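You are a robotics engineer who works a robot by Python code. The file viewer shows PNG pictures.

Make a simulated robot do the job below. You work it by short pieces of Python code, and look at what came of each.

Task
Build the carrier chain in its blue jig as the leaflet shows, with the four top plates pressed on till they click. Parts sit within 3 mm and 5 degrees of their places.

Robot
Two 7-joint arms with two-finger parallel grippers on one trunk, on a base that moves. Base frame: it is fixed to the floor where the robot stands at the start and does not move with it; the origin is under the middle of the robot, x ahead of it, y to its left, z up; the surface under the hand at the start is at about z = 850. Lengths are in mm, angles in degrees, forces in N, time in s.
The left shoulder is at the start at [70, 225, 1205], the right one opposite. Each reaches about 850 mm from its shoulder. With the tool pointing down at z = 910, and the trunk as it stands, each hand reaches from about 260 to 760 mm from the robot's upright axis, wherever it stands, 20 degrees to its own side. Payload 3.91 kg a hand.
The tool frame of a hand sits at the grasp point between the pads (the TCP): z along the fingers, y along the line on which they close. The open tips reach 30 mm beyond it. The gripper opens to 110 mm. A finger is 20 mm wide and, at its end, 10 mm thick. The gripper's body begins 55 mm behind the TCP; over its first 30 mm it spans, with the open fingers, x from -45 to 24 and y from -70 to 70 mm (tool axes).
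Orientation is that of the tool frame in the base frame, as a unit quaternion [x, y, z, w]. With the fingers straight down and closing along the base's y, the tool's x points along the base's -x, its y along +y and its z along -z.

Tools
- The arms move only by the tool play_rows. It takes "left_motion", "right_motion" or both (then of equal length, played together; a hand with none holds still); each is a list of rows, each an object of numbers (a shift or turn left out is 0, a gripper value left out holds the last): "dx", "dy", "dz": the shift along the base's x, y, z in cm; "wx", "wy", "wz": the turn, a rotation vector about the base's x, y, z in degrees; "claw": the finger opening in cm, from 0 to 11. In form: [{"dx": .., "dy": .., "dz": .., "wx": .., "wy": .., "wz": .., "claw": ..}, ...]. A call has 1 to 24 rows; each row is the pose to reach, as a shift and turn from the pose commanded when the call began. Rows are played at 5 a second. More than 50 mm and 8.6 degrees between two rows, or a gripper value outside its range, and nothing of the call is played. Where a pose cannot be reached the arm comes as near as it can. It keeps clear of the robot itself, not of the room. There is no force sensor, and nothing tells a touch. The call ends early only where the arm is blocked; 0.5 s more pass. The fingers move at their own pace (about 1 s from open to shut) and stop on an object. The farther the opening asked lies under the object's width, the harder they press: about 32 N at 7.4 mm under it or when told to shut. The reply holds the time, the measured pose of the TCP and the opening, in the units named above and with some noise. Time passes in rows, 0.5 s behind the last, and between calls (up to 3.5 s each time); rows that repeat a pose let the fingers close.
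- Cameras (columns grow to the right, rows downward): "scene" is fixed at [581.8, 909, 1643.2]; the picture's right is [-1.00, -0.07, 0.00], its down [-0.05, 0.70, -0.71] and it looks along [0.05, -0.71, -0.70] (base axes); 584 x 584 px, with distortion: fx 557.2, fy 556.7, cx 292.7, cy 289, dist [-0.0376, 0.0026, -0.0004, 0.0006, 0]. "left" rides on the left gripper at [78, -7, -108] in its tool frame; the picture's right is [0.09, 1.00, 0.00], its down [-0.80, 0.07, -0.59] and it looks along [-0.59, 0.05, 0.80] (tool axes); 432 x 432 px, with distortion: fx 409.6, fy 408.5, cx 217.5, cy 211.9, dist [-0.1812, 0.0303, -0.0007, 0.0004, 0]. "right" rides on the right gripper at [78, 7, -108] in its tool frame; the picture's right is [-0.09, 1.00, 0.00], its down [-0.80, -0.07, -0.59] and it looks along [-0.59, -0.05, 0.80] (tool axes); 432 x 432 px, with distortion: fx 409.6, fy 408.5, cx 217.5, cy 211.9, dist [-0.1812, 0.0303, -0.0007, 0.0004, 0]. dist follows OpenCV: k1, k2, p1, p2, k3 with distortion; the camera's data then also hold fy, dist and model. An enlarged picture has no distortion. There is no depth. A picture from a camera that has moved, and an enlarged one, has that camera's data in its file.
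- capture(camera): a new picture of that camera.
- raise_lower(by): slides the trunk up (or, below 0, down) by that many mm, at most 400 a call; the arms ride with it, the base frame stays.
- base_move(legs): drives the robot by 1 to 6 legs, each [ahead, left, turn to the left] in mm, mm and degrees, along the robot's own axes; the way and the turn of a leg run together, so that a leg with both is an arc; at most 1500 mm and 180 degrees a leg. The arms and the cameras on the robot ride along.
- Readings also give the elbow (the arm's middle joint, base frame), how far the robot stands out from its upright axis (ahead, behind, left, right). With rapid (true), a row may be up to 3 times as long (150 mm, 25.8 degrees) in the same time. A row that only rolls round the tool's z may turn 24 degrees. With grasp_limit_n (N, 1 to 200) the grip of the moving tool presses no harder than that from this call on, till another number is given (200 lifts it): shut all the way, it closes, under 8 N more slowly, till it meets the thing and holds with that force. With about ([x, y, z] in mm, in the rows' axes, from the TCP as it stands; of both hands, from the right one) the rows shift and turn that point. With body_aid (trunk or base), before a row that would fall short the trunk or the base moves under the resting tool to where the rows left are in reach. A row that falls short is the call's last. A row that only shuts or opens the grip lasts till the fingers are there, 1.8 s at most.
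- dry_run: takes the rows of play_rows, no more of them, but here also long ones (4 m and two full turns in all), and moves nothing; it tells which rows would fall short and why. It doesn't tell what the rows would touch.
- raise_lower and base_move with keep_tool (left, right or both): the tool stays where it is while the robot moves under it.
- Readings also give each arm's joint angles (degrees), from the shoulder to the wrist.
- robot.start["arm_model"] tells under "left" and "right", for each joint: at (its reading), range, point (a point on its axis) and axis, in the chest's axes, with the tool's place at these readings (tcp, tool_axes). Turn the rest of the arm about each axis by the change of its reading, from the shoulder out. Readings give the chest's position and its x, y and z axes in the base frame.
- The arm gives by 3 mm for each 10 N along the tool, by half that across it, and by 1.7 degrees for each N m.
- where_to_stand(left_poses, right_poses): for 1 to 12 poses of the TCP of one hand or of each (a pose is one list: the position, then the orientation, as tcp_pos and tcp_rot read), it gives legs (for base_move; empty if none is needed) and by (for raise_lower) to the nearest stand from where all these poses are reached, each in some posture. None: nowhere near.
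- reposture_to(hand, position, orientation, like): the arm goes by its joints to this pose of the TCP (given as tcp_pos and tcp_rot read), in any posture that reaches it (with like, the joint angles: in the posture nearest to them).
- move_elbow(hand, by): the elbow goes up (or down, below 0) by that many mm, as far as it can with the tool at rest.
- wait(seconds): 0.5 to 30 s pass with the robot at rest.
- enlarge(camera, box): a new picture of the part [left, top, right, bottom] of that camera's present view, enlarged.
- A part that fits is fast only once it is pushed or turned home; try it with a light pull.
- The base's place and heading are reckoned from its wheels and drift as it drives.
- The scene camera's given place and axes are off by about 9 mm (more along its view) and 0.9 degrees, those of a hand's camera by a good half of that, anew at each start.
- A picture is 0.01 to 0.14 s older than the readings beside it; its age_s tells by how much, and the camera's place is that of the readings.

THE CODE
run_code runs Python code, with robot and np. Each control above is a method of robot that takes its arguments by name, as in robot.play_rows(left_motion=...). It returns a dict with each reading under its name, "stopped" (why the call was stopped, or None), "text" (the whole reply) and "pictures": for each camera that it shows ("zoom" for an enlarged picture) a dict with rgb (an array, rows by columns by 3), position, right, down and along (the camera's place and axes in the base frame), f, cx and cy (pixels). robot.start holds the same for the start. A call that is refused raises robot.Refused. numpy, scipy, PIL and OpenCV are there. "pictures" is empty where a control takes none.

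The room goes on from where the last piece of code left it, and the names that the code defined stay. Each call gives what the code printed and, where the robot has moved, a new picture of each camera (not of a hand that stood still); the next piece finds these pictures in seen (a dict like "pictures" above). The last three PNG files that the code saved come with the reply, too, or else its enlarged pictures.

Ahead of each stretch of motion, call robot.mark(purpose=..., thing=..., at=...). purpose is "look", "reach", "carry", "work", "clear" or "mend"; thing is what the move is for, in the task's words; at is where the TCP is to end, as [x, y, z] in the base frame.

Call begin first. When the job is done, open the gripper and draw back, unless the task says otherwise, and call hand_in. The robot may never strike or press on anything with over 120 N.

Request:
begin()

```text
The code runs in /workdir/runs/start0.
time: 0.0
left_tcp_pos: [404.1, 354.9, 1131.6]
left_tcp_rot: [0.001, 1.0, 0.0, -0.001]
left_gripper_width: 110.2
left_joint angles: [-9.2, 129.9, 22.5, 111.9, -82.0, 39.9, 126.3]
left_elbow: [119.8, 447.9, 1399.6]
right_tcp_pos: [426.4, -371.4, 1137.2]
right_tcp_rot: [-0.002, 1.0, 0.0, 0.0]
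right_gripper_width: 109.9
right_joint angles: [-10.4, 136.1, 17.1, 106.4, -76.1, 43.4, 123.5]
right_elbow: [126.4, -427.6, 1415.7]
trunk travel left (down, up): [-700.0, 240.0]
robot x, y, heading: [-0.8, -3.0, -0.1]
stands out: [477.0, 265.0, 531.0, 508.0]
chest position: [3.4, -1.1, 1204.2]
chest axes: [[1.0, 0.0, -0.003], [0.0, 1.0, 0.0], [0.003, 0.0, 1.0]]
at 0 s; pictures: scene, right, left
```

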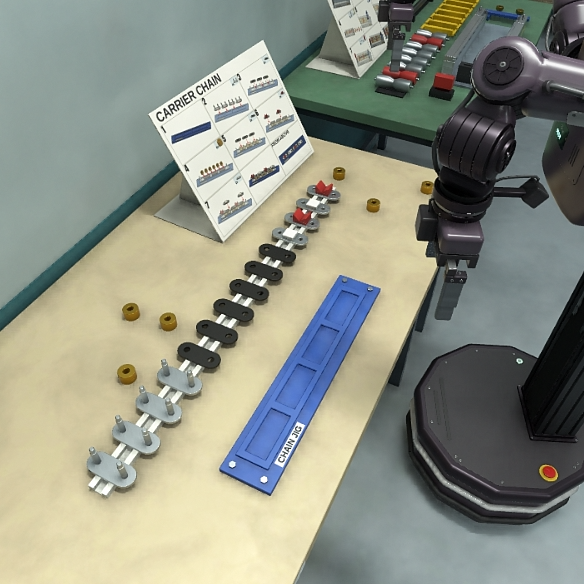

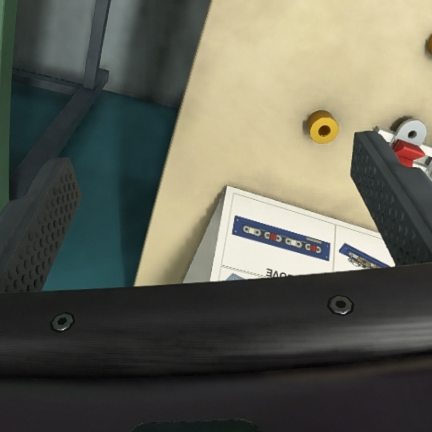

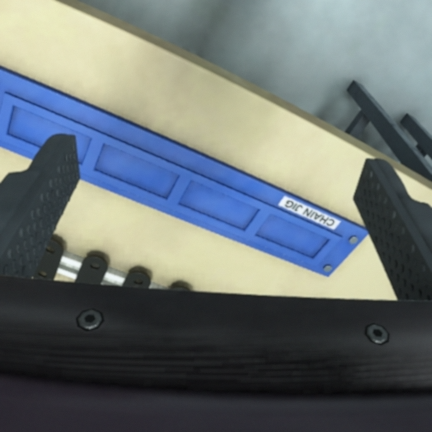

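```python
from PIL import Image
import cv2
print(robot.start.keys())
print({k:(v if k!='rgb' else v.shape) for k,v in robot.start['pictures']['scene'].items()})
print(robot.start['arm_model'])
r=robot.enlarge(camera='scene',box=[140,30,330,250])
print(r['text'])
print({k:(v if k!='rgb' else v.shape) for k,v in r['pictures']['zoom'].items()})
```

```text
dict_keys(['stopped', 'text', 'time', 'left_tcp_pos', 'left_tcp_rot', 'left_gripper_width', 'left_joint angles', 'left_elbow', 'right_tcp_pos', 'right_tcp_rot', 'right_gripper_width', 'right_joint angles', 'right_elbow', 'trunk travel left (down, up)', 'robot x, y, heading', 'stands out', 'chest position', 'chest axes', 'pictures', 'arm_model'])
{'position': array([ 581.8,  909. , 1643.2]), 'right': array([-0.9974, -0.0717,  0.    ]), 'down': array([-0.0505,  0.703 , -0.7094]), 'along': array([ 0.0508, -0.7076, -0.7048]), 'f': 557.2, 'cx': 292.7, 'cy': 289.0, 'fy': 556.7, 'dist': array([-0.0376,  0.0026, -0.0004,  0.0006,  0.    ]), 'model': 'radial', 'age_s': 0.026, 'rgb': (584, 584, 3)}
{'left': {'at': [-9.16, 129.94, 22.52, 111.95, -82.05, 39.85, 126.27], 'range': [[-66.0, 170.0], [-23.0, 147.0], [-147.0, 147.0], [2.0, 144.0], [-84.0, 84.0], [-115.0, 115.0], [-172.0, 172.0]], 'point': [[66.3, 155.0, 0.4], [66.3, 225.0, 0.4], [75.4, 294.0, 57.5], [115.6, 450.1, 193.6], [367.2, 315.8, 177.4], [396.0, 354.5, 119.9], [396.2, 354.5, 64.9]], 'axis': [[0.0, -1.0, 0.0], [0.9877, 0.0, -0.1562], [-0.1003, -0.7667, -0.6341], [0.2677, 0.593, -0.7594], [-0.4511, -0.6193, -0.6427], [-0.8061, 0.5917, -0.0043], [-0.0049, 0.0006, 1.0]], 'slides': [False, False, False, False, False, False, False], 'tcp': [396.9, 354.4, -70.1], 'tool_axes': [[-1.0, 0.0002, -0.0049], [0.0002, 1.0, -0.0006], [0.0049, -0.0006, -1.0]]}, 'right': {'at': [-10.38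, 136.05, 17.1, 106.39, -76.13, 43.35, 123.48], 'range': [[-66.0, 170.0], [-23.0, 147.0], [-147.0, 147.0], [2.0, 144.0], [-84.0, 84.0], [-115.0, 115.0], [-172.0, 172.0]], 'point': [[66.3, -155.0, 0.4], [66.3, -225.0, 0.4], [77.8, -287.5, 64.2], [124.1, -429.0, 213.6], [388.9, -327.4, 179.0], [417.6, -370.3, 124.6], [417.9, -370.3, 69.6]], 'axis': [[0.0, -1.0, 0.0], [-0.9842, 0.0, 0.1772], [0.1276, -0.694, 0.7086], [-0.1719, 0.6881, 0.7049], [0.398, -0.6061, 0.6887], [0.8336, 0.5523, 0.0043], [0.0053, -0.0001, -1.0]], 'slides': [False, False, False, False, False, False, False], 'tcp': [418.6, -370.4, -65.4], 'tool_axes': [[-1.0, -0.0009, -0.0053], [-0.0009, 1.0, -0.0001], [0.0053, -0.0001, -1.0]]}}
2.62 times; it has an f, cx and cy of its own
{'position': array([ 581.8,  909. , 1643.2]), 'right': array([-0.9974, -0.0717,  0.    ]), 'down': array([-0.0505,  0.703 , -0.7094]), 'along': array([ 0.0508, -0.7076, -0.7048]), 'f': 1459.4, 'cx': 445.0, 'cy': 686.2, 'age_s': 0.026, 'rgb': (584, 584, 3)}
at 0 s; pictures: 002_zoom.png
```

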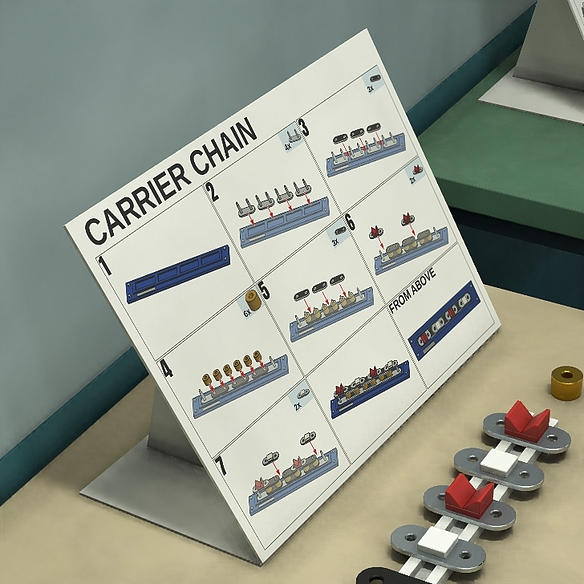

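```python
def zoom(cam,box,name=None):
    r=robot.enlarge(camera=cam,box=[float(b) for b in box])
    z=r['pictures']['zoom']
    if name: Image.fromarray(z['rgb']).save(name)
    return z
z1=zoom('scene',[160,85,250,175])
z2=zoom('scene',[220,55,310,145])
z3=zoom('scene',[180,145,270,235])
```

```text
at 0 s; pictures: 003_zoom.png, 004_zoom.png, 005_zoom.png
```

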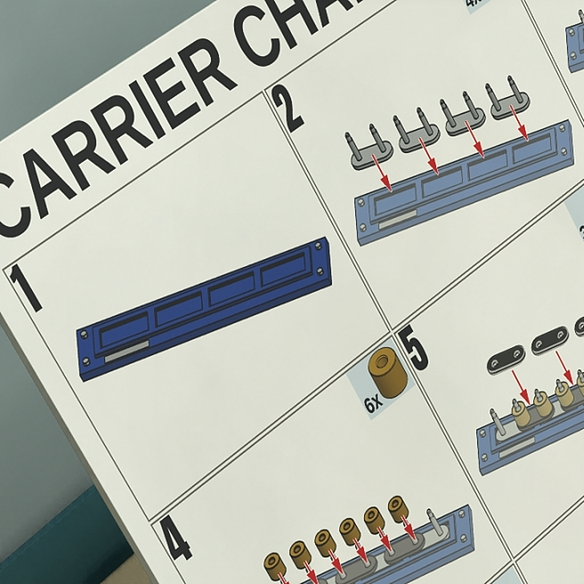

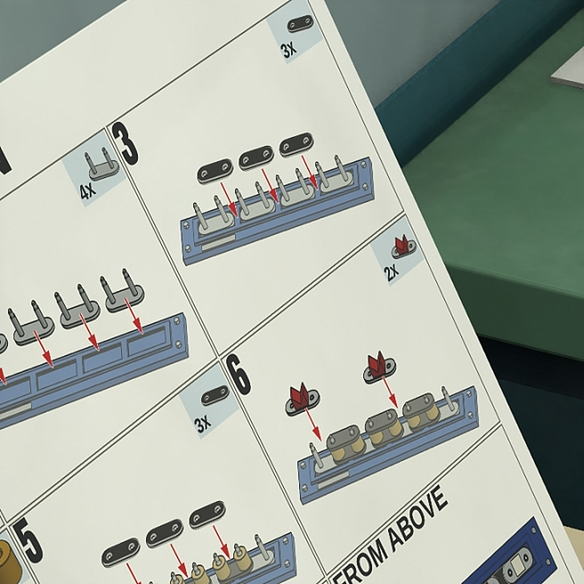

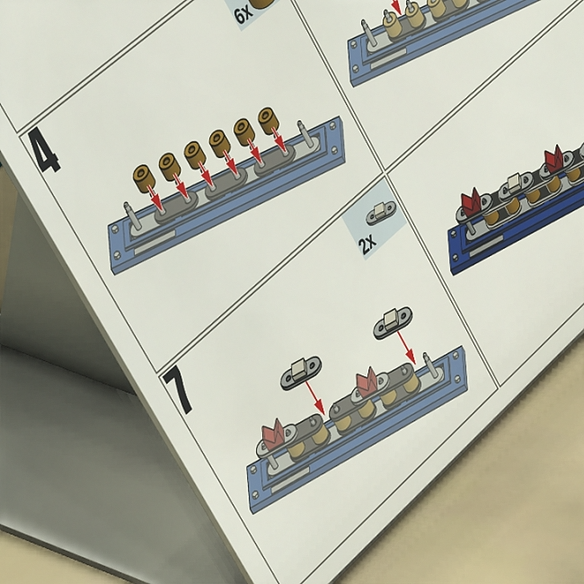

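```python
z4=zoom('scene',[235,105,325,195])
z5=zoom('right',[215,175,395,300])
```

```text
at 0 s; pictures: 006_zoom.png, 007_zoom.png
```

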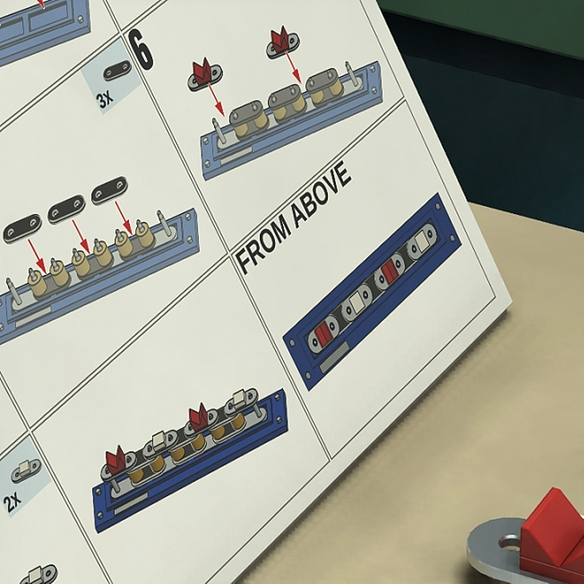

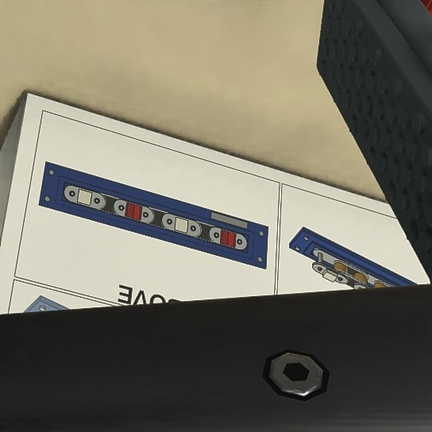

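```python
za=zoom('scene',[75,345,225,505])
zb=zoom('scene',[165,230,315,380])
zc=zoom('scene',[260,155,390,285])
```

```text
at 0 s; pictures: 008_zoom.png, 009_zoom.png, 010_zoom.png
```

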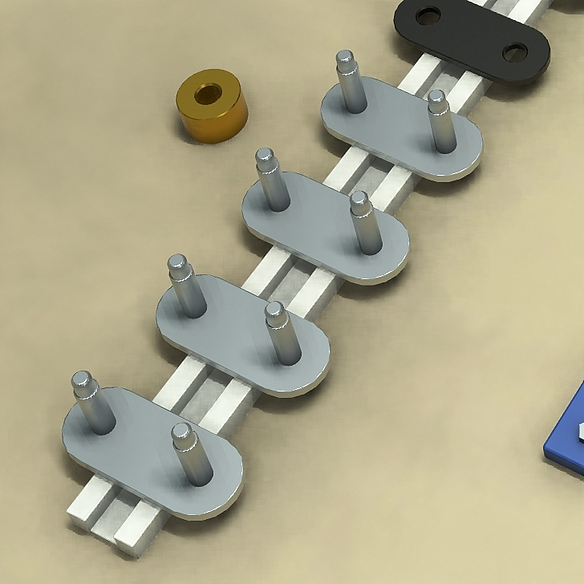

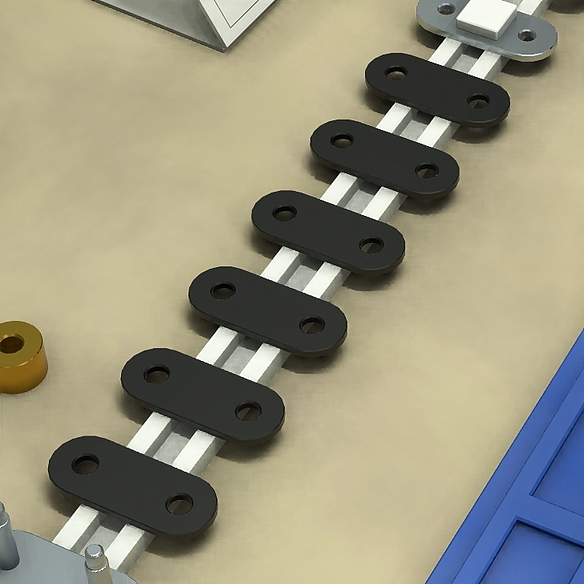

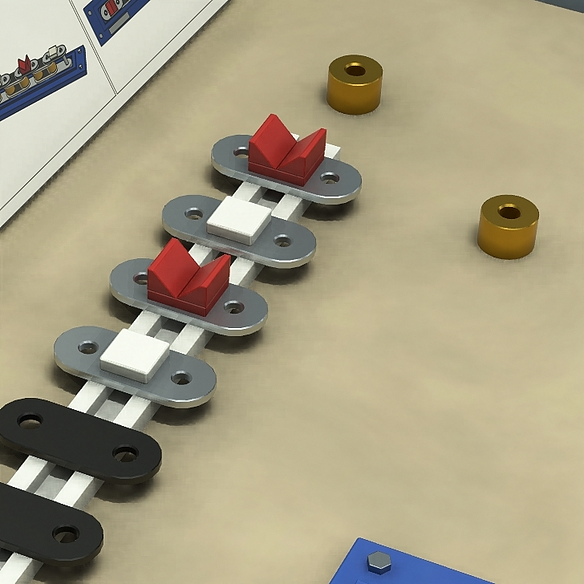

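```python
zd=zoom('scene',[200,370,340,510])
ze=zoom('scene',[270,265,410,405])
zf=zoom('scene',[100,290,200,390])
```

```text
at 0 s; pictures: 011_zoom.png, 012_zoom.png, 013_zoom.png
```

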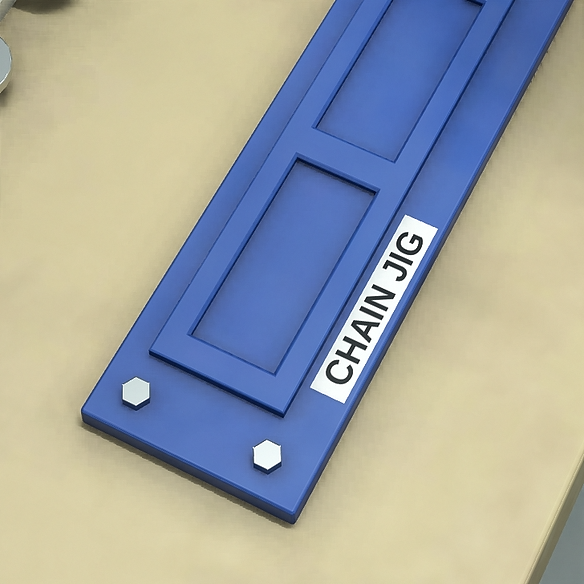

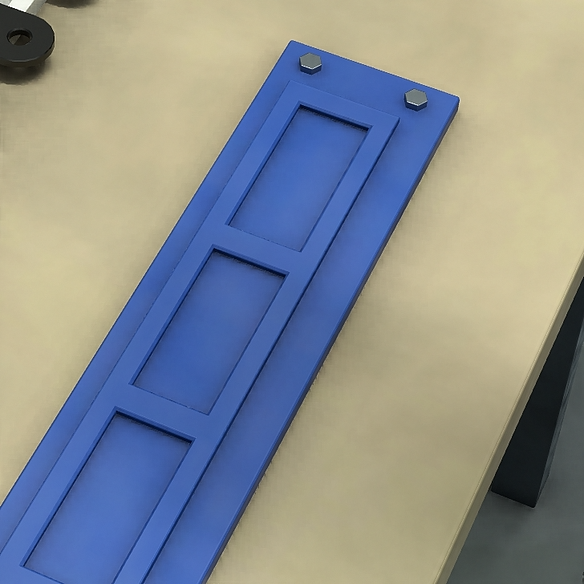

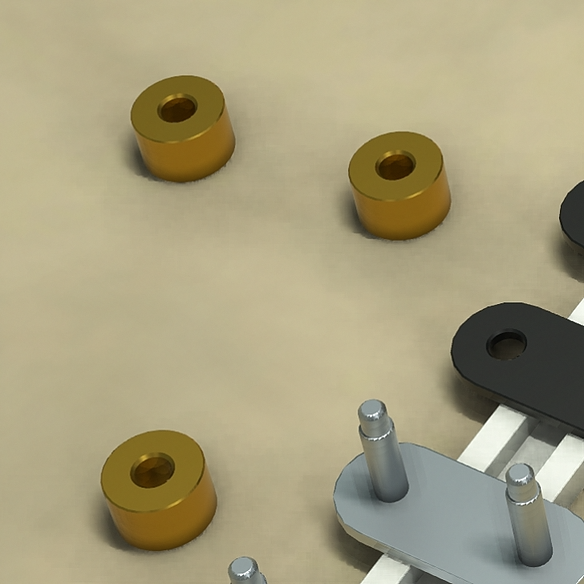

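```python
from scipy.spatial.transform import Rotation as Rot
np.set_printoptions(precision=2,suppress=True,linewidth=150)
def ray(p,u,v):
    fy=p.get('fy',p['f'])
    if 'dist' in p and p['dist'] is not None:
        K=np.array([[p['f'],0,p['cx']],[0,fy,p['cy']],[0,0,1.]])
        x,y=cv2.undistortPointsIter(np.array([[[u,v]]],float),K,np.array(p['dist'],float),None,None,(3,50,1e-9))[0,0]
    else:
        x,y=(u-p['cx'])/p['f'],(v-p['cy'])/fy
    d=x*np.array(p['right'])+y*np.array(p['down'])+np.array(p['along'])
    return np.array(p['position'],float),d/np.linalg.norm(d)
def onz(p,u,v,z):
    o,d=ray(p,u,v); return o+d*(z-o[2])/d[2]
def proj(p,P):
    P=np.atleast_2d(P).astype(float)-np.array(p['position'])
    c=np.stack([P@p['right'],P@p['down'],P@p['along']],1)
    x,y=c[:,0]/c[:,2],c[:,1]/c[:,2]
    if 'dist' in p and p['dist'] is not None:
        k1,k2,p1,p2,k3=p['dist']; r2=x*x+y*y; g=1+k1*r2+k2*r2**2+k3*r2**3
        x,y=x*g+2*p1*x*y+p2*(r2+2*x*x), y*g+p1*(r2+2*y*y)+2*p2*x*y
    return np.stack([p['cx']+p['f']*x,p['cy']+p.get('fy',p['f'])*y],1)
def tri(obs):
    A=np.zeros((3,3));b=np.zeros(3)
    for p,u,v in obs:
        o,d=ray(p,u,v);M=np.eye(3)-np.outer(d,d);A+=M;b+=M@o
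    X=np.linalg.solve(A,b)
    return X,[np.linalg.norm(np.cross(X-ray(p,u,v)[0],ray(p,u,v)[1])) for p,u,v in obs]
S0=robot.start['pictures']
print('jig corners')
for z_,u,v in [(zd,82,412),(zd,295,512),(ze,291,40),(ze,459,97)]: print(onz(z_,u,v,858))
print('pockets')
for z_,u,v in [(zd,190,333),(zd,275,375),(zd,380,191),(zd,297,153),(zd,312,127),(zd,395,161),(ze,227,223),(ze,301,251),(ze,372,125),(ze,299,102)]: print(onz(z_,u,v,862))
print('pins')
for u,v in [(98,424),(198,477),(191,309),(287,356),(275,202),(369,246),(353,105),(444,145)]: print(onz(za,u,v,866))
print('black')
for u,v in [(87,465),(179,505),(157,375),(247,412),(223,291),(312,325),(285,213),(371,245),(342,141),(427,171),(395,73),(478,101)]: print(onz(zb,u,v,866))
print('tops')
for u,v in [(88,347),(181,378),(141,279),(233,308),(194,213),(283,241),(241,153),(330,178)]: print(onz(zc,u,v,866))
print('rollers')
for z_,u,v in [(zf,177,108),(zf,395,166),(zf,152,469),(zc,355,69),(zc,509,211),(S0['scene'],427,185)]: print(onz(z_,u,v,868))
zg=zoom('scene',[390,150,470,230])
zh=zoom('left',[240,170,390,320])
zi=zoom('right',[290,20,432,190])
```

```text
jig corners
[721.67 514.88 858.  ]
[640.24 546.95 858.  ]
[544.72  71.83 858.  ]
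[463.48 106.12 858.  ]
pockets
[685.95 482.75 862.  ]
[652.5  497.36 862.  ]
[619.69 416.68 862.  ]
[653.9  401.67 862.  ]
[649.1  389.09 862.  ]
[614.77 402.58 862.  ]
[572.52 199.59 862.  ]
[538.82 214.16 862.  ]
[505.95 132.11 862.  ]
[540.59 119.12 862.  ]
pins
[908.73 521.5  866.  ]
[860.09 541.59 866.  ]
[885.62 465.22 866.  ]
[837.72 484.7  866.  ]
[863.28 408.08 866.  ]
[814.96 428.03 866.  ]
[840.34 351.59 866.  ]
[792.3  371.31 866.  ]
black
[814.94 295.48 866.  ]
[768.68 315.34 866.  ]
[792.9  238.77 866.  ]
[746.45 258.61 866.  ]
[770.38 181.64 866.  ]
[723.31 201.22 866.  ]
[747.51 124.53 866.  ]
[700.78 144.41 866.  ]
[724.98  67.98 866.  ]
[677.66  87.93 866.  ]
[702.67  10.85 866.  ]
[655.3   30.76 866.  ]
tops
[679.55 -47.04 866.  ]
[632.35 -26.53 866.  ]
[ 657.5  -103.45  866.  ]
[609.72 -83.09 866.  ]
[ 633.91 -161.78  866.  ]
[ 586.54 -140.73  866.  ]
[ 611.77 -218.06  866.  ]
[ 563.37 -198.36  866.  ]
rollers
[944.4  205.72 868.  ]
[866.62 226.   868.  ]
[910.72 351.01 868.  ]
[ 551.46 -301.5   868.  ]
[ 469.33 -172.62  868.  ]
[ 336.7  -252.17  868.  ]
at 0 s; pictures: 014_zoom.png, 015_zoom.png, 016_zoom.png
```

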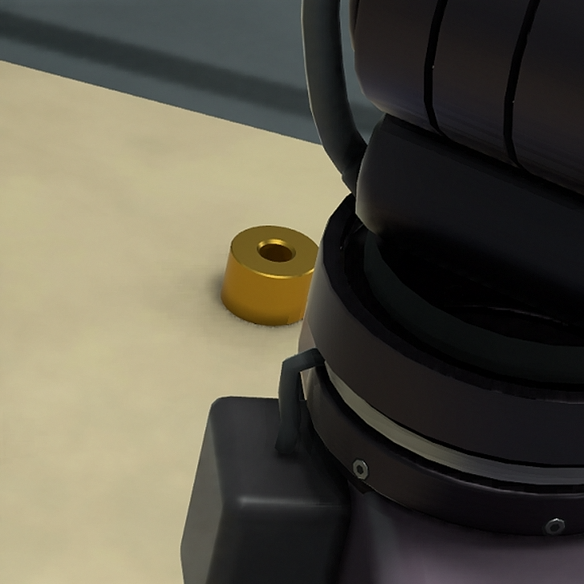

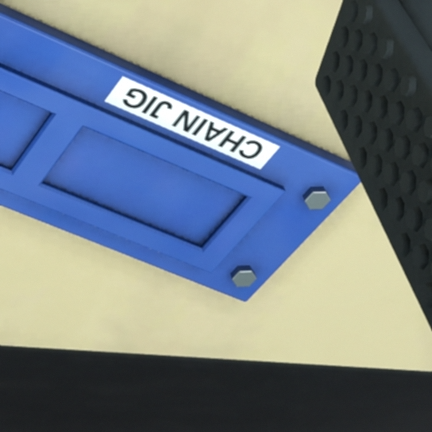

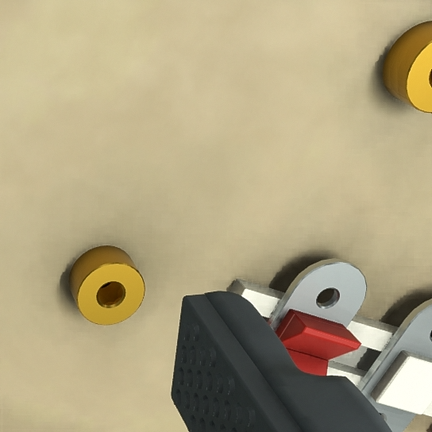

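```python
zj=zoom('scene',[80,438,145,503])
zk=zoom('scene',[170,310,245,385])
zl=zoom('scene',[265,190,335,260])
for u,v in [(297,583),(437,265),(400,163),(320,140)]: print(onz(S0['scene'],u,v,850))
for u,v in [(200,59),(365,148)]: print(onz(S0['left'],u,v,850))
```

```text
[593.67 665.48 850.  ]
[339.59  18.86 850.  ]
[ 391.72 -376.05  850.  ]
[ 605.55 -478.17  850.  ]
[434.93 338.84 850.  ]
[512.94 523.67 850.  ]
at 0 s; pictures: 017_zoom.png, 018_zoom.png, 019_zoom.png
```

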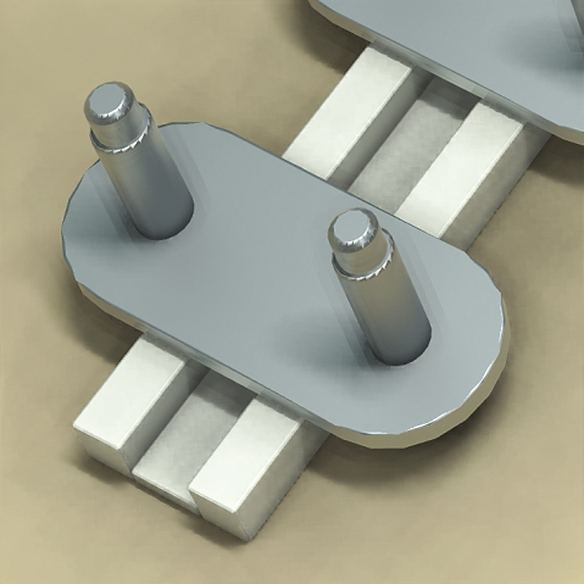

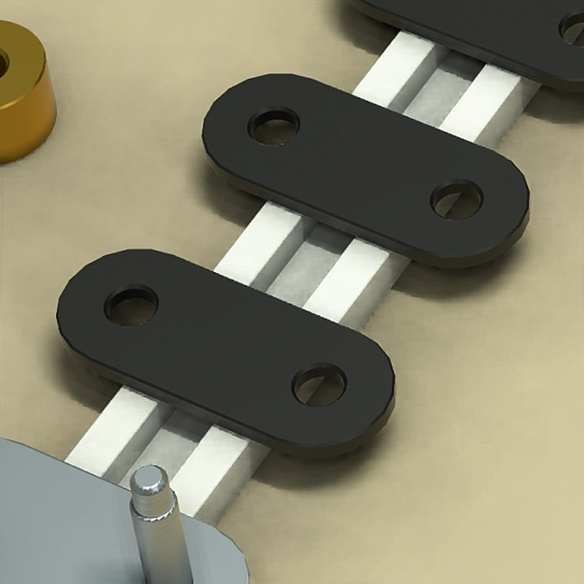

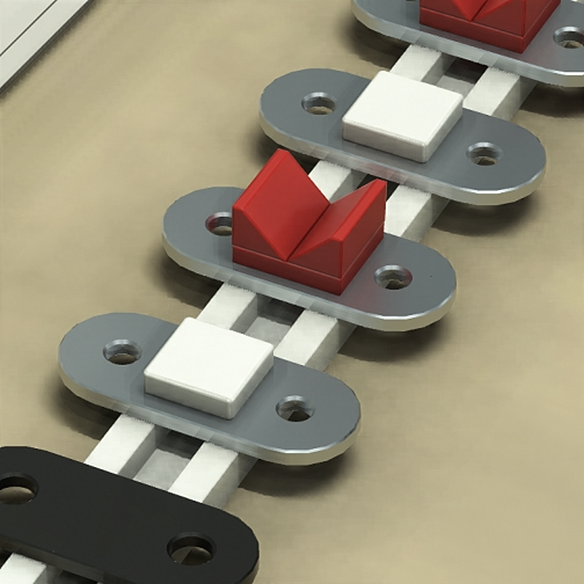

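```python
pairs=[((zd,135,390),(zh,243,276)),((zd,267,454),(zh,317,198)),((zd,190,333),(zh,204,246)),((zd,275,375),(zh,246,196)),((zd,380,191),(zh,82,125)),((zd,297,153),(zh,42,182)),
((zc,355,69),(zi,111,294)),((zc,330,178),(zi,327,297))]
for a,b in pairs:
    X,e=tri([a,b]); print(X,np.round(e,1),onz(*a,865),onz(*b,865))
print('leg',onz(ze,515,503,0), onz(S0['scene'],420,332,0))
AM=robot.start['arm_model']
def fk(side,q):
    m=AM[side];R=np.eye(3);t=np.zeros(3);pts=[]
    for i in range(7):
        a=np.array(m['axis'][i]);a=a/np.linalg.norm(a);p=np.array(m['point'][i])
        pts.append(R@p+t)
        Ri=Rot.from_rotvec(a*np.radians(q[i]-m['at'][i])).as_matrix()
        t=R@(p-Ri@p)+t;R=R@Ri
    return R@np.array(m['tcp'])+t,R@np.array(m['tool_axes']).T,pts
for s in ('left','right'):
    p=np.array(AM[s]['point']);print(np.linalg.norm(np.diff(p,axis=0),axis=1))
def Rdown(yaw): return Rot.from_euler('z',yaw,degrees=True)*Rot.from_quat([0,1,0,0])
def pose(p,yaw): return [float(x) for x in p]+[float(x) for x in Rdown(yaw).as_quat()]
L=[pose([880,531,895],-22),pose([935,206,885],-22),pose([935,206,885],-112),pose([657,472,890],-112),pose([528,148,890],-112),pose([735,135,895],-22)]
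Rr=[pose([587,-208,895],-22),pose([551,-301,885],-22),pose([337,-252,885],-22),pose([648,449,920],68),pose([528,148,890],68),pose([700,78,895],-22)]
print(robot.where_to_stand(left_poses=L,right_poses=Rr)['text'])
```

```text
[694.3  516.09 862.84] [11.1 11.1] [702.56 508.5  865.  ] [680.12 519.42 865.  ]
[643.18 536.69 863.42] [11.1 11.1] [651.84 529.54 865.  ] [630.41 540.05 865.  ]
[676.88 492.83 863.52] [11.6 11.6] [685.55 484.39 865.  ] [663.07 497.01 865.  ]
[644.51 505.45 862.73] [10.2 10.2] [652.23 498.94 865.  ] [632.05 508.62 865.  ]
[611.95 425.8  862.81] [10.5 10.5] [619.55 418.57 865.  ] [599.84 430.39 865.  ]
[645.47 412.59 863.3 ] [11.5 11.5] [653.62 403.62 865.  ] [632.08 418.06 865.  ]
[ 540.51 -275.73  877.56] [12.9 12.9] [ 551.35 -306.19  865.  ] [ 532.78 -270.47  865.  ]
[ 552.21 -179.6   872.65] [12.6 12.6] [ 563.34 -199.79  865.  ] [ 542.52 -174.73  865.  ]
leg [ 305.95 -277.54    0.  ] [ 189.46 -539.25    0.  ]
[ 70.    90.02 210.97 285.66  75.06  55.  ]
[ 70.    90.05 210.92 285.72  74.99  55.  ]
legs: [[450.0, 375.0, 0.0], [0.0, 0.0, -30.0]]
by: 200.0
at 0 s; pictures: scene
```

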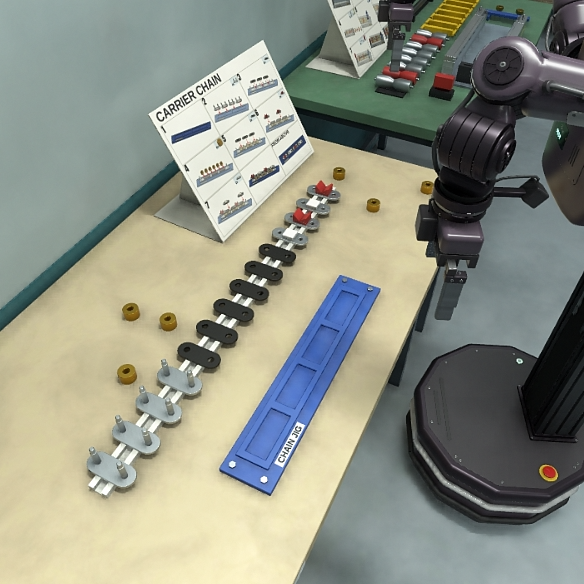

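```python
zoom('scene',[380,330,584,534]); zoom('scene',[400,60,584,330])
from scipy.optimize import least_squares
def ik(side,p,R,q0,wq=0.02):
    rg=np.array(AM[side]['range'],float)
    q0=np.clip(q0,rg[:,0]+2.01,rg[:,1]-2.01)
    def f(q):
        P,Q,_=fk(side,q)
        return np.r_[P-p,np.degrees(Rot.from_matrix(Q@R.T).as_rotvec())*3,wq*(q-q0)]
    s=least_squares(f,q0,bounds=(rg[:,0]+2,rg[:,1]-2),max_nfev=60)
    return s.x,np.linalg.norm(s.fun[:6])
def test(n0,u0,h,zc_,side,lst):
    q=np.array(AM[side]['at'],float);Rh=Rot.from_euler('z',-h,degrees=True)
    for name,n,u,z,yaw in lst:
        p=Rh.apply([n-n0,u-u0,z-zc_])-[3.4,0,0]
        q,e=ik(side,p,Rdown(yaw-h).as_matrix(),q)
        print(side,name,np.round(q),round(e,1),'elbow',np.round(fk(side,q)[2][3]))
LL=[('pin1',597,827,895,0),('j1',408,663,890,-90),('pin4',597,644,895,0),('j4',408,363,890,-90),('bl',597,461,895,0),('j',408,413,890,-90),('rol',689,669,885,0),('j',408,638,900,-90),('far',775,547,885,0),('j',408,538,900,-90)]
RR=[('rol',381,-95,885,0),('j',408,488,900,90),('rol',599,-55,885,0),('j',408,388,900,90),('bl',597,400,895,0),('j',408,613,915,90),('top',597,34,895,0),('j',408,663,925,90)]
for st in [(130,420,-10,1205),(60,420,0,1205)]:
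    print(st);test(*st,'left',LL);test(*st,'right',RR)
```

```text
(130, 420, -10, 1205)
left pin1 [-26. 110.   2. 102. -61.  12. 120.] 0.0 elbow [129. 507.  83.]
left j1 [ 31.  88. -47. 142. -82.  -9.  62.] 21.3 elbow [ 90. 525. -12.]
left pin4 [ 89.  66. -98. 111. -82.  -3. 145.] 0.1 elbow [207. 491.  -4.]
left j4 [  89.   11. -100.  120.  -82.   -6.  119.] 0.0 elbow [365. 262.  -9.]
left bl [ 89.  34. -98. 101. -82.  -2. 167.] 0.0 elbow [326. 376.  -5.]
left j [  90.   20. -102.  129.  -81.   -7.  118.] 0.0 elbow [355. 310.  -3.]
left rol [  91.   56. -102.   86.  -79.    1.  130.] 0.0 elbow [250. 463.  -0.]
left j [  94.   80. -109.  142.  -82.   -5.   71.] 26.9 elbow [138. 517.  -1.]
left far [  89.   26. -101.   52.  -80.    6.  128.] 0.0 elbow [345. 337.  -9.]
left j [  91.   49. -104.  142.  -82.   -7.  102.] 13.0 elbow [277. 439.   1.]
right rol [-12. 118. -22. 115. -48.  12. 107.] 0.0 elbow [ 112. -493.  128.]
right j [-64. 145.  57. 140. -31.  -1.  89.] 152.4 elbow [ 300. -383.  103.]
right rol [-64. 139.  29.  79. -51.  27. 117.] 0.0 elbow [ 284. -413.   88.]
right j [-64. 145.  56. 139. -42.  -0.  88.] 87.0 elbow [ 300. -383.  103.]
right bl [-64. 145.  53. 119. -33.   5. 163.] 134.7 elbow [ 300. -384.  102.]
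right j [-64. 145.  62. 141. -24.   0.  93.] 239.0 elbow [ 300. -383.  105.]
right top [-64. 141.  39.  89. -56.  20. 127.] 0.0 elbow [ 289. -404.   93.]
right j [-64. 145.  64. 141. -22.   1.  95.] 274.9 elbow [ 300. -382.  105.]
(60, 420, 0, 1205)
left pin1 [-60. 138.  25.  80. -49.  29. 126.] 0.0 elbow [275. 418.  99.]
left j1 [-44. 140.  20. 132. -43.   5.  72.] 0.0 elbow [242. 413. 156.]
left pin4 [-64. 145.  42.  94. -52.  18. 147.] 16.8 elbow [300. 386.  99.]
left j4 [-64. 145.  54. 131. -35.   1.  91.] 116.8 elbow [300. 384. 102.]
left bl [-64. 145.  49. 108. -38.   9. 163.] 95.8 elbow [300. 385. 101.]
left j [-64. 145.  53. 131. -41.   2.  90.] 85.2 elbow [300. 384. 102.]
left rol [-64. 145.  36.  84. -39.  20. 143.] 57.7 elbow [300. 388.  97.]
left j [-44. 145.  23. 133. -41.   7.  78.] 0.0 elbow [252. 391. 170.]
left far [-64. 145.  41.  88. -27.  13. 150.] 144.4 elbow [300. 386.  98.]
left j [-64. 145.  53. 129. -58.   3.  88.] 11.2 elbow [300. 384. 102.]
right rol [ -8. 120. -32. 110. -43.  16. 110.] 0.0 elbow [ 101. -491.  136.]
right j [-64. 145.  56. 131. -36.   2.  92.] 120.5 elbow [ 300. -384.  103.]
right rol [-64. 136.  22.  70. -48.  33. 117.] 0.0 elbow [ 273. -428.   81.]
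right j [-64. 145.  55. 130. -47.   3.  91.] 58.6 elbow [ 300. -384.  103.]
right bl [-64. 145.  50. 109. -36.   8. 164.] 107.2 elbow [ 300. -385.  101.]
right j [-64. 145.  59. 132. -27.   2.  95.] 203.2 elbow [ 300. -383.  104.]
right top [-64. 136.  35.  80. -57.  24. 124.] 0.0 elbow [ 274. -426.   84.]
right j [-64. 145.  61. 132. -24.   2.  97.] 237.8 elbow [ 300. -383.  105.]
at 0 s; pictures: 022_zoom.png, 023_zoom.png
```

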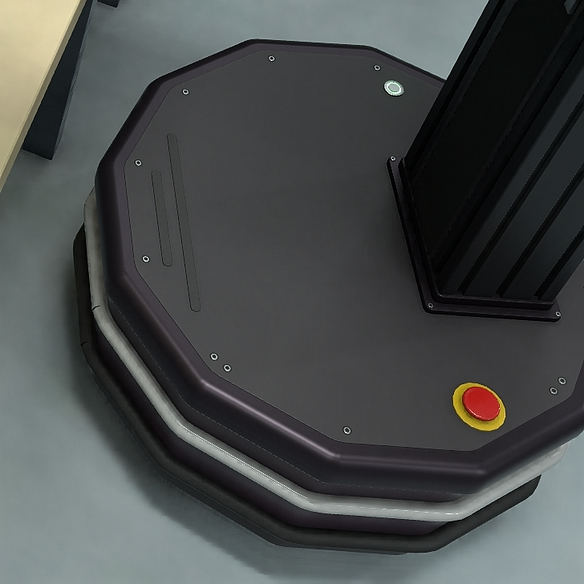

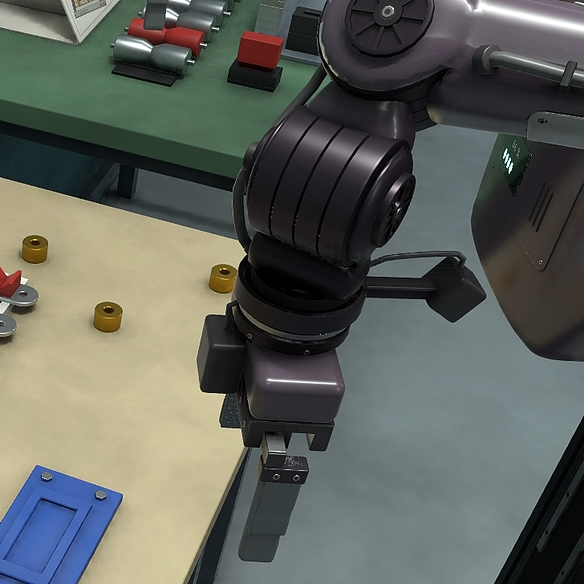

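```python
import time
def mkfk(side):
    m=AM[side];ax=np.array(m['axis'],float);ax/=np.linalg.norm(ax,axis=1)[:,None];pt=np.array(m['point'],float);at=np.array(m['at']);tc=np.array(m['tcp']);T=np.array(m['tool_axes']).T
    Ks=[np.array([[0,-a[2],a[1]],[a[2],0,-a[0]],[-a[1],a[0],0]]) for a in ax];K2=[k@k for k in Ks];I=np.eye(3)
    def f(q):
        R=I;t=np.zeros(3);P=np.zeros((7,3));A=np.zeros((7,3));th=np.radians(q-at)
        for i in range(7):
            P[i]=R@pt[i]+t;A[i]=R@ax[i]
            Ri=I+np.sin(th[i])*Ks[i]+(1-np.cos(th[i]))*K2[i]
            t=R@(pt[i]-Ri@pt[i])+t;R=R@Ri
        p=R@tc+t
        J=np.vstack([np.cross(A,p-P).T*np.pi/180,A.T*3])
        return p,R@T,P,J
    return f
FK={s:mkfk(s) for s in AM if s in('left','right')}
def ik2(side,p,R,q0,it=80):
    rg=np.array(AM[side]['range'],float);q=np.array(q0,float)
    for k in range(it):
        P,Q,pts,J=FK[side](q)
        E=R@Q.T; w=Rot.from_matrix(E).as_rotvec()
        e=np.r_[p-P,np.degrees(w)*3]
        lo=q-rg[:,0];hi=rg[:,1]-q
        g=np.exp(-lo/8)-np.exp(-hi/8)
        W=np.diag(np.clip(np.minimum(lo,hi)/10,0.02,1))
        Jp=W@J.T@np.linalg.inv(J@W@J.T+0.3*np.eye(6))
        dq=Jp@e+(np.eye(7)-Jp@J)@(g*8)*(k<it-10)
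        dq*=min(1,12/np.abs(dq).max())
        q=np.clip(q+dq,rg[:,0]+.5,rg[:,1]-.5)
    P,Q,pts,J=FK[side](q)
    return q,np.linalg.norm(e),np.minimum(q-rg[:,0],rg[:,1]-q).min(),pts[3]
seeds=[np.array([-9,130,22,112,-82,40,126.]),np.array([90,30,-100,110,-70,0,120.]),np.array([30,90,-50,110,-70,0,100.])]
def best(side,p,yaw):
    out=[]
    for s in seeds:
        q,e,m,el=ik2(side,p,Rdown(yaw).as_matrix(),s,50)
        out.append((m if e<2 else -e,q,el))
    return max(out,key=lambda a:a[0])
t0=time.time()
for st in [(60,420,0,1205),(60,420,0,1305),(100,420,0,1305),(100,420,0,1380),(140,420,0,1305),(120,420,-10,1305)]:
    n0,u0,h,zc_=st;Rh=Rot.from_euler('z',-h,degrees=True);print(st)
    for side,lst in (('left',LL),('right',RR)):
        print('  ',side,[(nm,round(best(side,Rh.apply([n-n0,u-u0,z-zc_])-[3.4,0,0],yaw-h)[0])) for nm,n,u,z,yaw in lst])
print(time.time()-t0)
print(proj(S0['scene'],S0['left']['position']+np.array([22,-11,0])),S0['left']['position'])
```

```text
(60, 420, 0, 1205)
   left [('pin1', 13), ('j1', 13), ('pin4', 16), ('j4', 21), ('bl', 15), ('j', 21), ('rol', 15), ('j', 14), ('far', -28), ('j', 17)]
   right [('rol', 27), ('j', 20), ('rol', 13), ('j', 21), ('bl', 15), ('j', -3), ('top', 14), ('j', -55)]
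(60, 420, 0, 1305)
   left [('pin1', 20), ('j1', 22), ('pin4', 19), ('j4', 20), ('bl', 17), ('j', 22), ('rol', 19), ('j', 21), ('far', -22), ('j', 21)]
   right [('rol', 30), ('j', 19), ('rol', 22), ('j', 22), ('bl', 16), ('j', -5), ('top', 20), ('j', -62)]
(100, 420, 0, 1305)
   left [('pin1', 21), ('j1', 19), ('pin4', 20), ('j4', 20), ('bl', 16), ('j', 21), ('rol', 20), ('j', 17), ('far', 14), ('j', 21)]
   right [('rol', 39), ('j', 18), ('rol', 22), ('j', 21), ('bl', 16), ('j', -4), ('top', 21), ('j', -58)]
(100, 420, 0, 1380)
   left [('pin1', 29), ('j1', 26), ('pin4', 25), ('j4', 20), ('bl', 20), ('j', 24), ('rol', 25), ('j', 26), ('far', -17), ('j', 26)]
   right [('rol', 41), ('j', 19), ('rol', 31), ('j', 24), ('bl', 20), ('j', 1), ('top', 29), ('j', -27)]
(140, 420, 0, 1305)
   left [('pin1', 21), ('j1', 13), ('pin4', 19), ('j4', 18), ('bl', 13), ('j', 21), ('rol', 20), ('j', 11), ('far', 18), ('j', 16)]
   right [('rol', 35), ('j', 17), ('rol', 22), ('j', 21), ('bl', 12), ('j', -7), ('top', 21), ('j', -59)]
(120, 420, -10, 1305)
   left [('pin1', 21), ('j1', 11), ('pin4', 20), ('j4', 21), ('bl', 12), ('j', 21), ('rol', 21), ('j', 9), ('far', 18), ('j', 12)]
   right [('rol', 24), ('j', 10), ('rol', 21), ('j', 21), ('bl', 15), ('j', -56), ('top', 20), ('j', -114)]
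3.8025999069213867
[[517.25 202.75]] [ 325.7  347.  1240.8]
at 0 s; pictures: none, as the robot has not moved
```

```python
for st in [(110,513,0,1305),(130,513,0,1305),(130,513,0,1350),(150,513,0,1350),(130,500,0,1350),(130,513,0,1380)]:
    n0,u0,h,zc_=st;Rh=Rot.from_euler('z',-h,degrees=True);print(st)
    for side,lst in (('left',LL),('right',RR)):
        print('  ',side,[(nm,round(best(side,Rh.apply([n-n0,u-u0,z-zc_])-[3.4,0,0],yaw-h)[0])) for nm,n,u,z,yaw in lst])
n0,u0,h,zc_=(130,513,0,1340)
for side,lst in (('left',LL),('right',RR)):
    for nm,n,u,z,yaw in lst:
        m,q,el=best(side,np.array([n-n0,u-u0,z-zc_])-[3.4,0,0],yaw-h);print(side,nm,round(m),np.round(q),np.round(el))
# chest / column extent from the scene picture
def ony(p,u,v,y):
    o,d=ray(p,u,v); return o+d*(y-o[1])/d[1]
for nm,u,v,y in [('chest front',542,160,0),('chest front',542,160,80),('chest bottom',565,225,60),('chest bottom',565,225,0),('column foot',532,435,80),('col top',580,290,-80),('col top',580,290,80)]:
    print(nm,ony(S0['scene'],u,v,y-11)-[22,-11,0])
```

```text
(110, 513, 0, 1305)
   left [('pin1', 20), ('j1', 19), ('pin4', 18), ('j4', 6), ('bl', 13), ('j', 14), ('rol', 19), ('j', 19), ('far', -3), ('j', 21)]
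   right [('rol', 40), ('j', 21), ('rol', 23), ('j', 19), ('bl', 18), ('j', 13), ('top', 21), ('j', 6)]
(130, 513, 0, 1305)
   left [('pin1', 20), ('j1', 16), ('pin4', 18), ('j4', 6), ('bl', 12), ('j', 13), ('rol', 19), ('j', 16), ('far', 12), ('j', 21)]
   right [('rol', 44), ('j', 21), ('rol', 23), ('j', 16), ('bl', 17), ('j', 12), ('top', 21), ('j', 5)]
(130, 513, 0, 1350)
   left [('pin1', 25), ('j1', 23), ('pin4', 21), ('j4', 7), ('bl', 15), ('j', 14), ('rol', 22), ('j', 23), ('far', -3), ('j', 22)]
   right [('rol', 46), ('j', 22), ('rol', 29), ('j', 23), ('bl', 20), ('j', 13), ('top', 27), ('j', 6)]
(150, 513, 0, 1350)
   left [('pin1', 25), ('j1', 21), ('pin4', 20), ('j4', 6), ('bl', 14), ('j', 13), ('rol', 22), ('j', 21), ('far', 12), ('j', 21)]
   right [('rol', 49), ('j', 21), ('rol', 30), ('j', 21), ('bl', 20), ('j', 12), ('top', 27), ('j', 5)]
(130, 500, 0, 1350)
   left [('pin1', 25), ('j1', 23), ('pin4', 21), ('j4', 8), ('bl', 15), ('j', 15), ('rol', 22), ('j', 22), ('far', 8), ('j', 22)]
   right [('rol', 47), ('j', 22), ('rol', 29), ('j', 23), ('bl', 20), ('j', 11), ('top', 27), ('j', 4)]
(130, 513, 0, 1380)
   left [('pin1', 28), ('j1', 26), ('pin4', 23), ('j4', 8), ('bl', 17), ('j', 13), ('rol', 24), ('j', 26), ('far', -12), ('j', 23)]
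   right [('rol', 46), ('j', 23), ('rol', 31), ('j', 26), ('bl', 22), ('j', 14), ('top', 31), ('j', 6)]
left pin1 24 [  81.   53. -112.   88.  -60.   -4.  125.] [259. 453. -38.]
left j1 22 [  78.   41. -121.  122.  -60.  -28.   76.] [297. 409. -58.]
left pin4 20 [  80.   29. -111.   87.  -64.   -8.  148.] [333. 352. -55.]
left j4 6 [  68.  -17. -108.   78.  -74.  -18.   95.] [ 326.  121. -108.]
left bl 14 [  75.   -3. -106.   62.  -70.   -6.  156.] [354. 192. -81.]
left j 14 [  74.   -9. -113.   90.  -70.  -15.  100.] [347. 159. -86.]
left rol 21 [  79.   19. -111.   60.  -63.    3.  133.] [349. 307. -62.]
left j 22 [  81.   35. -121.  122.  -62.  -25.   83.] [317. 382. -51.]
left far 8 [ 60. -15. -12.  10.  -8. -70.  26.] [ 326.  144. -128.]
left j 22 [  83.   11. -121.  113.  -62.  -19.   99.] [360. 267. -48.]
right rol 46 [  4.  98. -57.  86. -38.  11.  87.] [  75. -525.   25.]
right j 22 [  83.   11. -121.  113.  -62.  -19.   99.] [ 360. -267.  -48.]
right rol 28 [  76.   58. -115.   49.  -56.   17.   88.] [ 232. -471.  -48.]
right j 22 [  81.   35. -121.  122.  -62.  -25.   83.] [ 317. -382.  -51.]
right bl 19 [  79.   26. -110.   85.  -65.   -8.  150.] [ 339. -338.  -57.]
right j 13 [  80.  -10. -114.   94.  -69.  -11.  104.] [ 353. -154.  -57.]
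right top 26 [  80.   63. -113.   71.  -58.    6.  101.] [ 217. -483.  -33.]
right j 6 [  76.  -17. -108.   83.  -74.  -11.  101.] [ 338. -117.  -72.]
chest front [ 165.58    0.   1094.77]
chest front [ 199.86   80.   1142.46]
chest bottom [106.08  60.   993.72]
chest bottom [ 74.43   0.   948.41]
column foot [-40.35  80.   286.08]
col top [-69.97 -80.   693.49]
col top [ 30.79  80.   845.44]
at 0 s; pictures: none, as the robot has not moved
```

```python
nn=np.array([np.cos(np.radians(-22.3)),np.sin(np.radians(-22.3)),0]);uu=np.array([-nn[1],nn[0],0])
for u,v in [(352,88),(348,130),(410,120),(430,180)]:
    P=onz(S0['left'],u,v,0);print(P,P@nn,P@uu)
for P in [(571,324,0),(434.93,338.84,0),(306-22,-278+11,0)]: print(np.array(P)@nn,np.array(P)@uu)
zoom('left',[300,40,432,200])
```

```text
[714.45 805.61  -0.  ] 355.3176088620031 1016.459243971239
[860.15 829.59   0.  ] 481.02775014448576 1093.9294159929066
[ 797.63 1036.72    0.  ] 344.5833340002218 1261.8501979918174
[1021.79 1202.11    0.  ] 489.2276548572121 1499.927031056462
405.3509535108839 516.4374158480554
273.82653772272016 478.53492844178857
364.0743546158065 -139.2654455027664
at 0 s; pictures: 024_zoom.png
```

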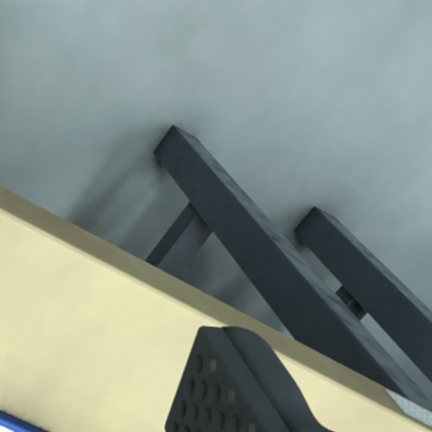

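```python
tg=120*nn+513*uu-np.array([-0.8,-3,0]); th=-22.2
leg=Rot.from_euler('z',-th/2,degrees=True).apply(tg)/np.sinc(np.radians(th/2)/np.pi)
print(tg,leg)
robot.mark(purpose='reach',thing='pin link',at=[860,545,1100])
r=robot.base_move(legs=[[float(leg[0]),float(leg[1]),th]]);print(r['text'])
P1=r['pictures']
r=robot.raise_lower(by=100);print(r['text'])
```

```text
[306.49 432.1    0.  ] [218.93 486.05   0.  ]
time: 3.5
left_tcp_pos: [818.3, 614.1, 1130.6]
left_tcp_rot: [0.193, 0.981, -0.001, -0.002]
left_gripper_width: 110.2
left_joint angles: [-9.3, 130.0, 22.5, 111.8, -82.0, 39.9, 126.2]
left_elbow: [586.3, 808.7, 1398.3]
right_tcp_pos: [564.7, -67.0, 1138.6]
right_tcp_rot: [0.192, 0.981, 0.0, -0.001]
right_gripper_width: 109.9
right_joint angles: [-10.5, 136.1, 17.1, 106.3, -76.1, 43.4, 123.4]
right_elbow: [267.9, -9.6, 1415.9]
trunk travel left (down, up): [-700.0, 240.0]
robot x, y, heading: [311.8, 440.1, -22.1]
stands out: [478.0, 265.0, 532.0, 507.0]
chest position: [314.0, 435.3, 1204.0]
chest axes: [[0.9262, -0.377, -0.0035], [0.377, 0.9262, -0.0005], [0.0034, -0.0009, 1.0]]
time: 5.3
left_tcp_pos: [818.0, 612.0, 1230.3]
left_tcp_rot: [0.192, 0.981, 0.0, -0.001]
left_gripper_width: 110.2
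left_joint angles: [-9.2, 130.0, 22.4, 112.0, -81.9, 39.9, 126.3]
left_elbow: [590.1, 809.1, 1500.7]
right_tcp_pos: [565.2, -67.2, 1235.6]
right_tcp_rot: [0.192, 0.981, 0.0, -0.002]
right_gripper_width: 109.9
right_joint angles: [-10.6, 136.2, 17.1, 106.3, -76.0, 43.4, 123.5]
right_elbow: [270.9, -9.9, 1518.7]
trunk travel left (down, up): [-800.0, 140.0]
robot x, y, heading: [311.9, 440.2, -22.2]
stands out: [479.0, 265.0, 531.0, 508.0]
chest position: [313.0, 434.5, 1305.1]
chest axes: [[0.9262, -0.3771, -0.0035], [0.3771, 0.9262, 0.0], [0.0032, -0.0013, 1.0]]
at 5 s; pictures: scene, right, left
```

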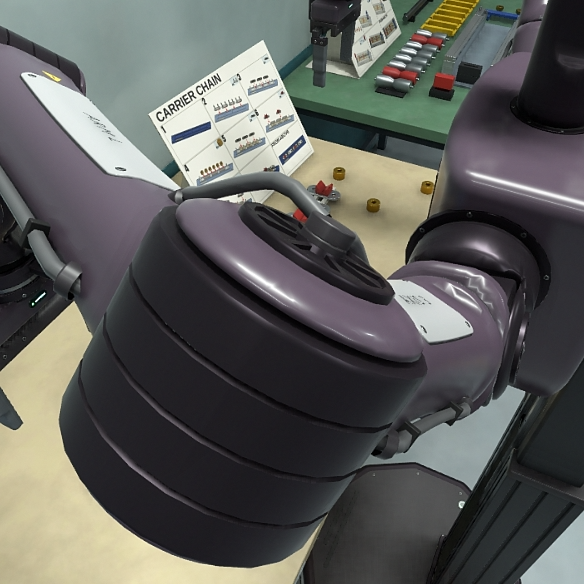

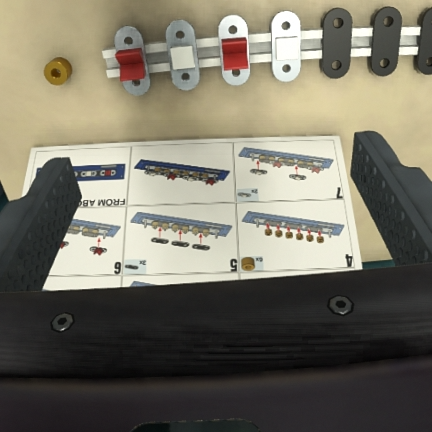

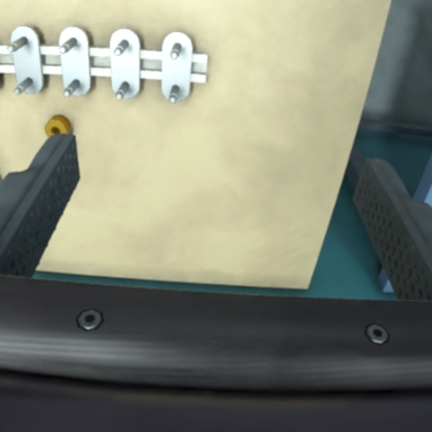

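```python
ST=r
a1=zoom('right',[125,135,245,255]);a2=zoom('right',[235,135,365,275]);a3=zoom('right',[100,5,210,115])
Image.fromarray(np.hstack([a1['rgb'][::-1,::-1],a2['rgb'][::-1,::-1]])).resize((1728,864),Image.LANCZOS).save('a.png')
a4=zoom('left',[100,15,210,125]);a5=zoom('left',[0,15,110,145])
Image.fromarray(np.hstack([a3['rgb'],a4['rgb'],a5['rgb']])).save('b.png')
print({k:v for k,v in a4.items() if k!='rgb'})
print({k:v for k,v in seen['left'].items() if k!='rgb'})
```

```text
{'position': array([ 743.2,  636.6, 1340.4]), 'right': array([ 0.29,  0.96, -0.  ]), 'down': array([ 0.77, -0.24,  0.59]), 'along': array([ 0.57, -0.17, -0.81]), 'f': 1448.5, 'cx': 450.5, 'cy': 742.4, 'age_s': 0.017}
{'position': array([ 743.2,  636.6, 1340.4]), 'right': array([ 0.29,  0.96, -0.  ]), 'down': array([ 0.77, -0.24,  0.59]), 'along': array([ 0.57, -0.17, -0.81]), 'f': 409.6, 'cx': 217.5, 'cy': 211.9, 'fy': 408.5, 'dist': array([-0.18,  0.03, -0.  ,  0.  ,  0.  ]), 'model': 'radial', 'age_s': 0.017}
at 5 s; pictures: a.png, b.png
```

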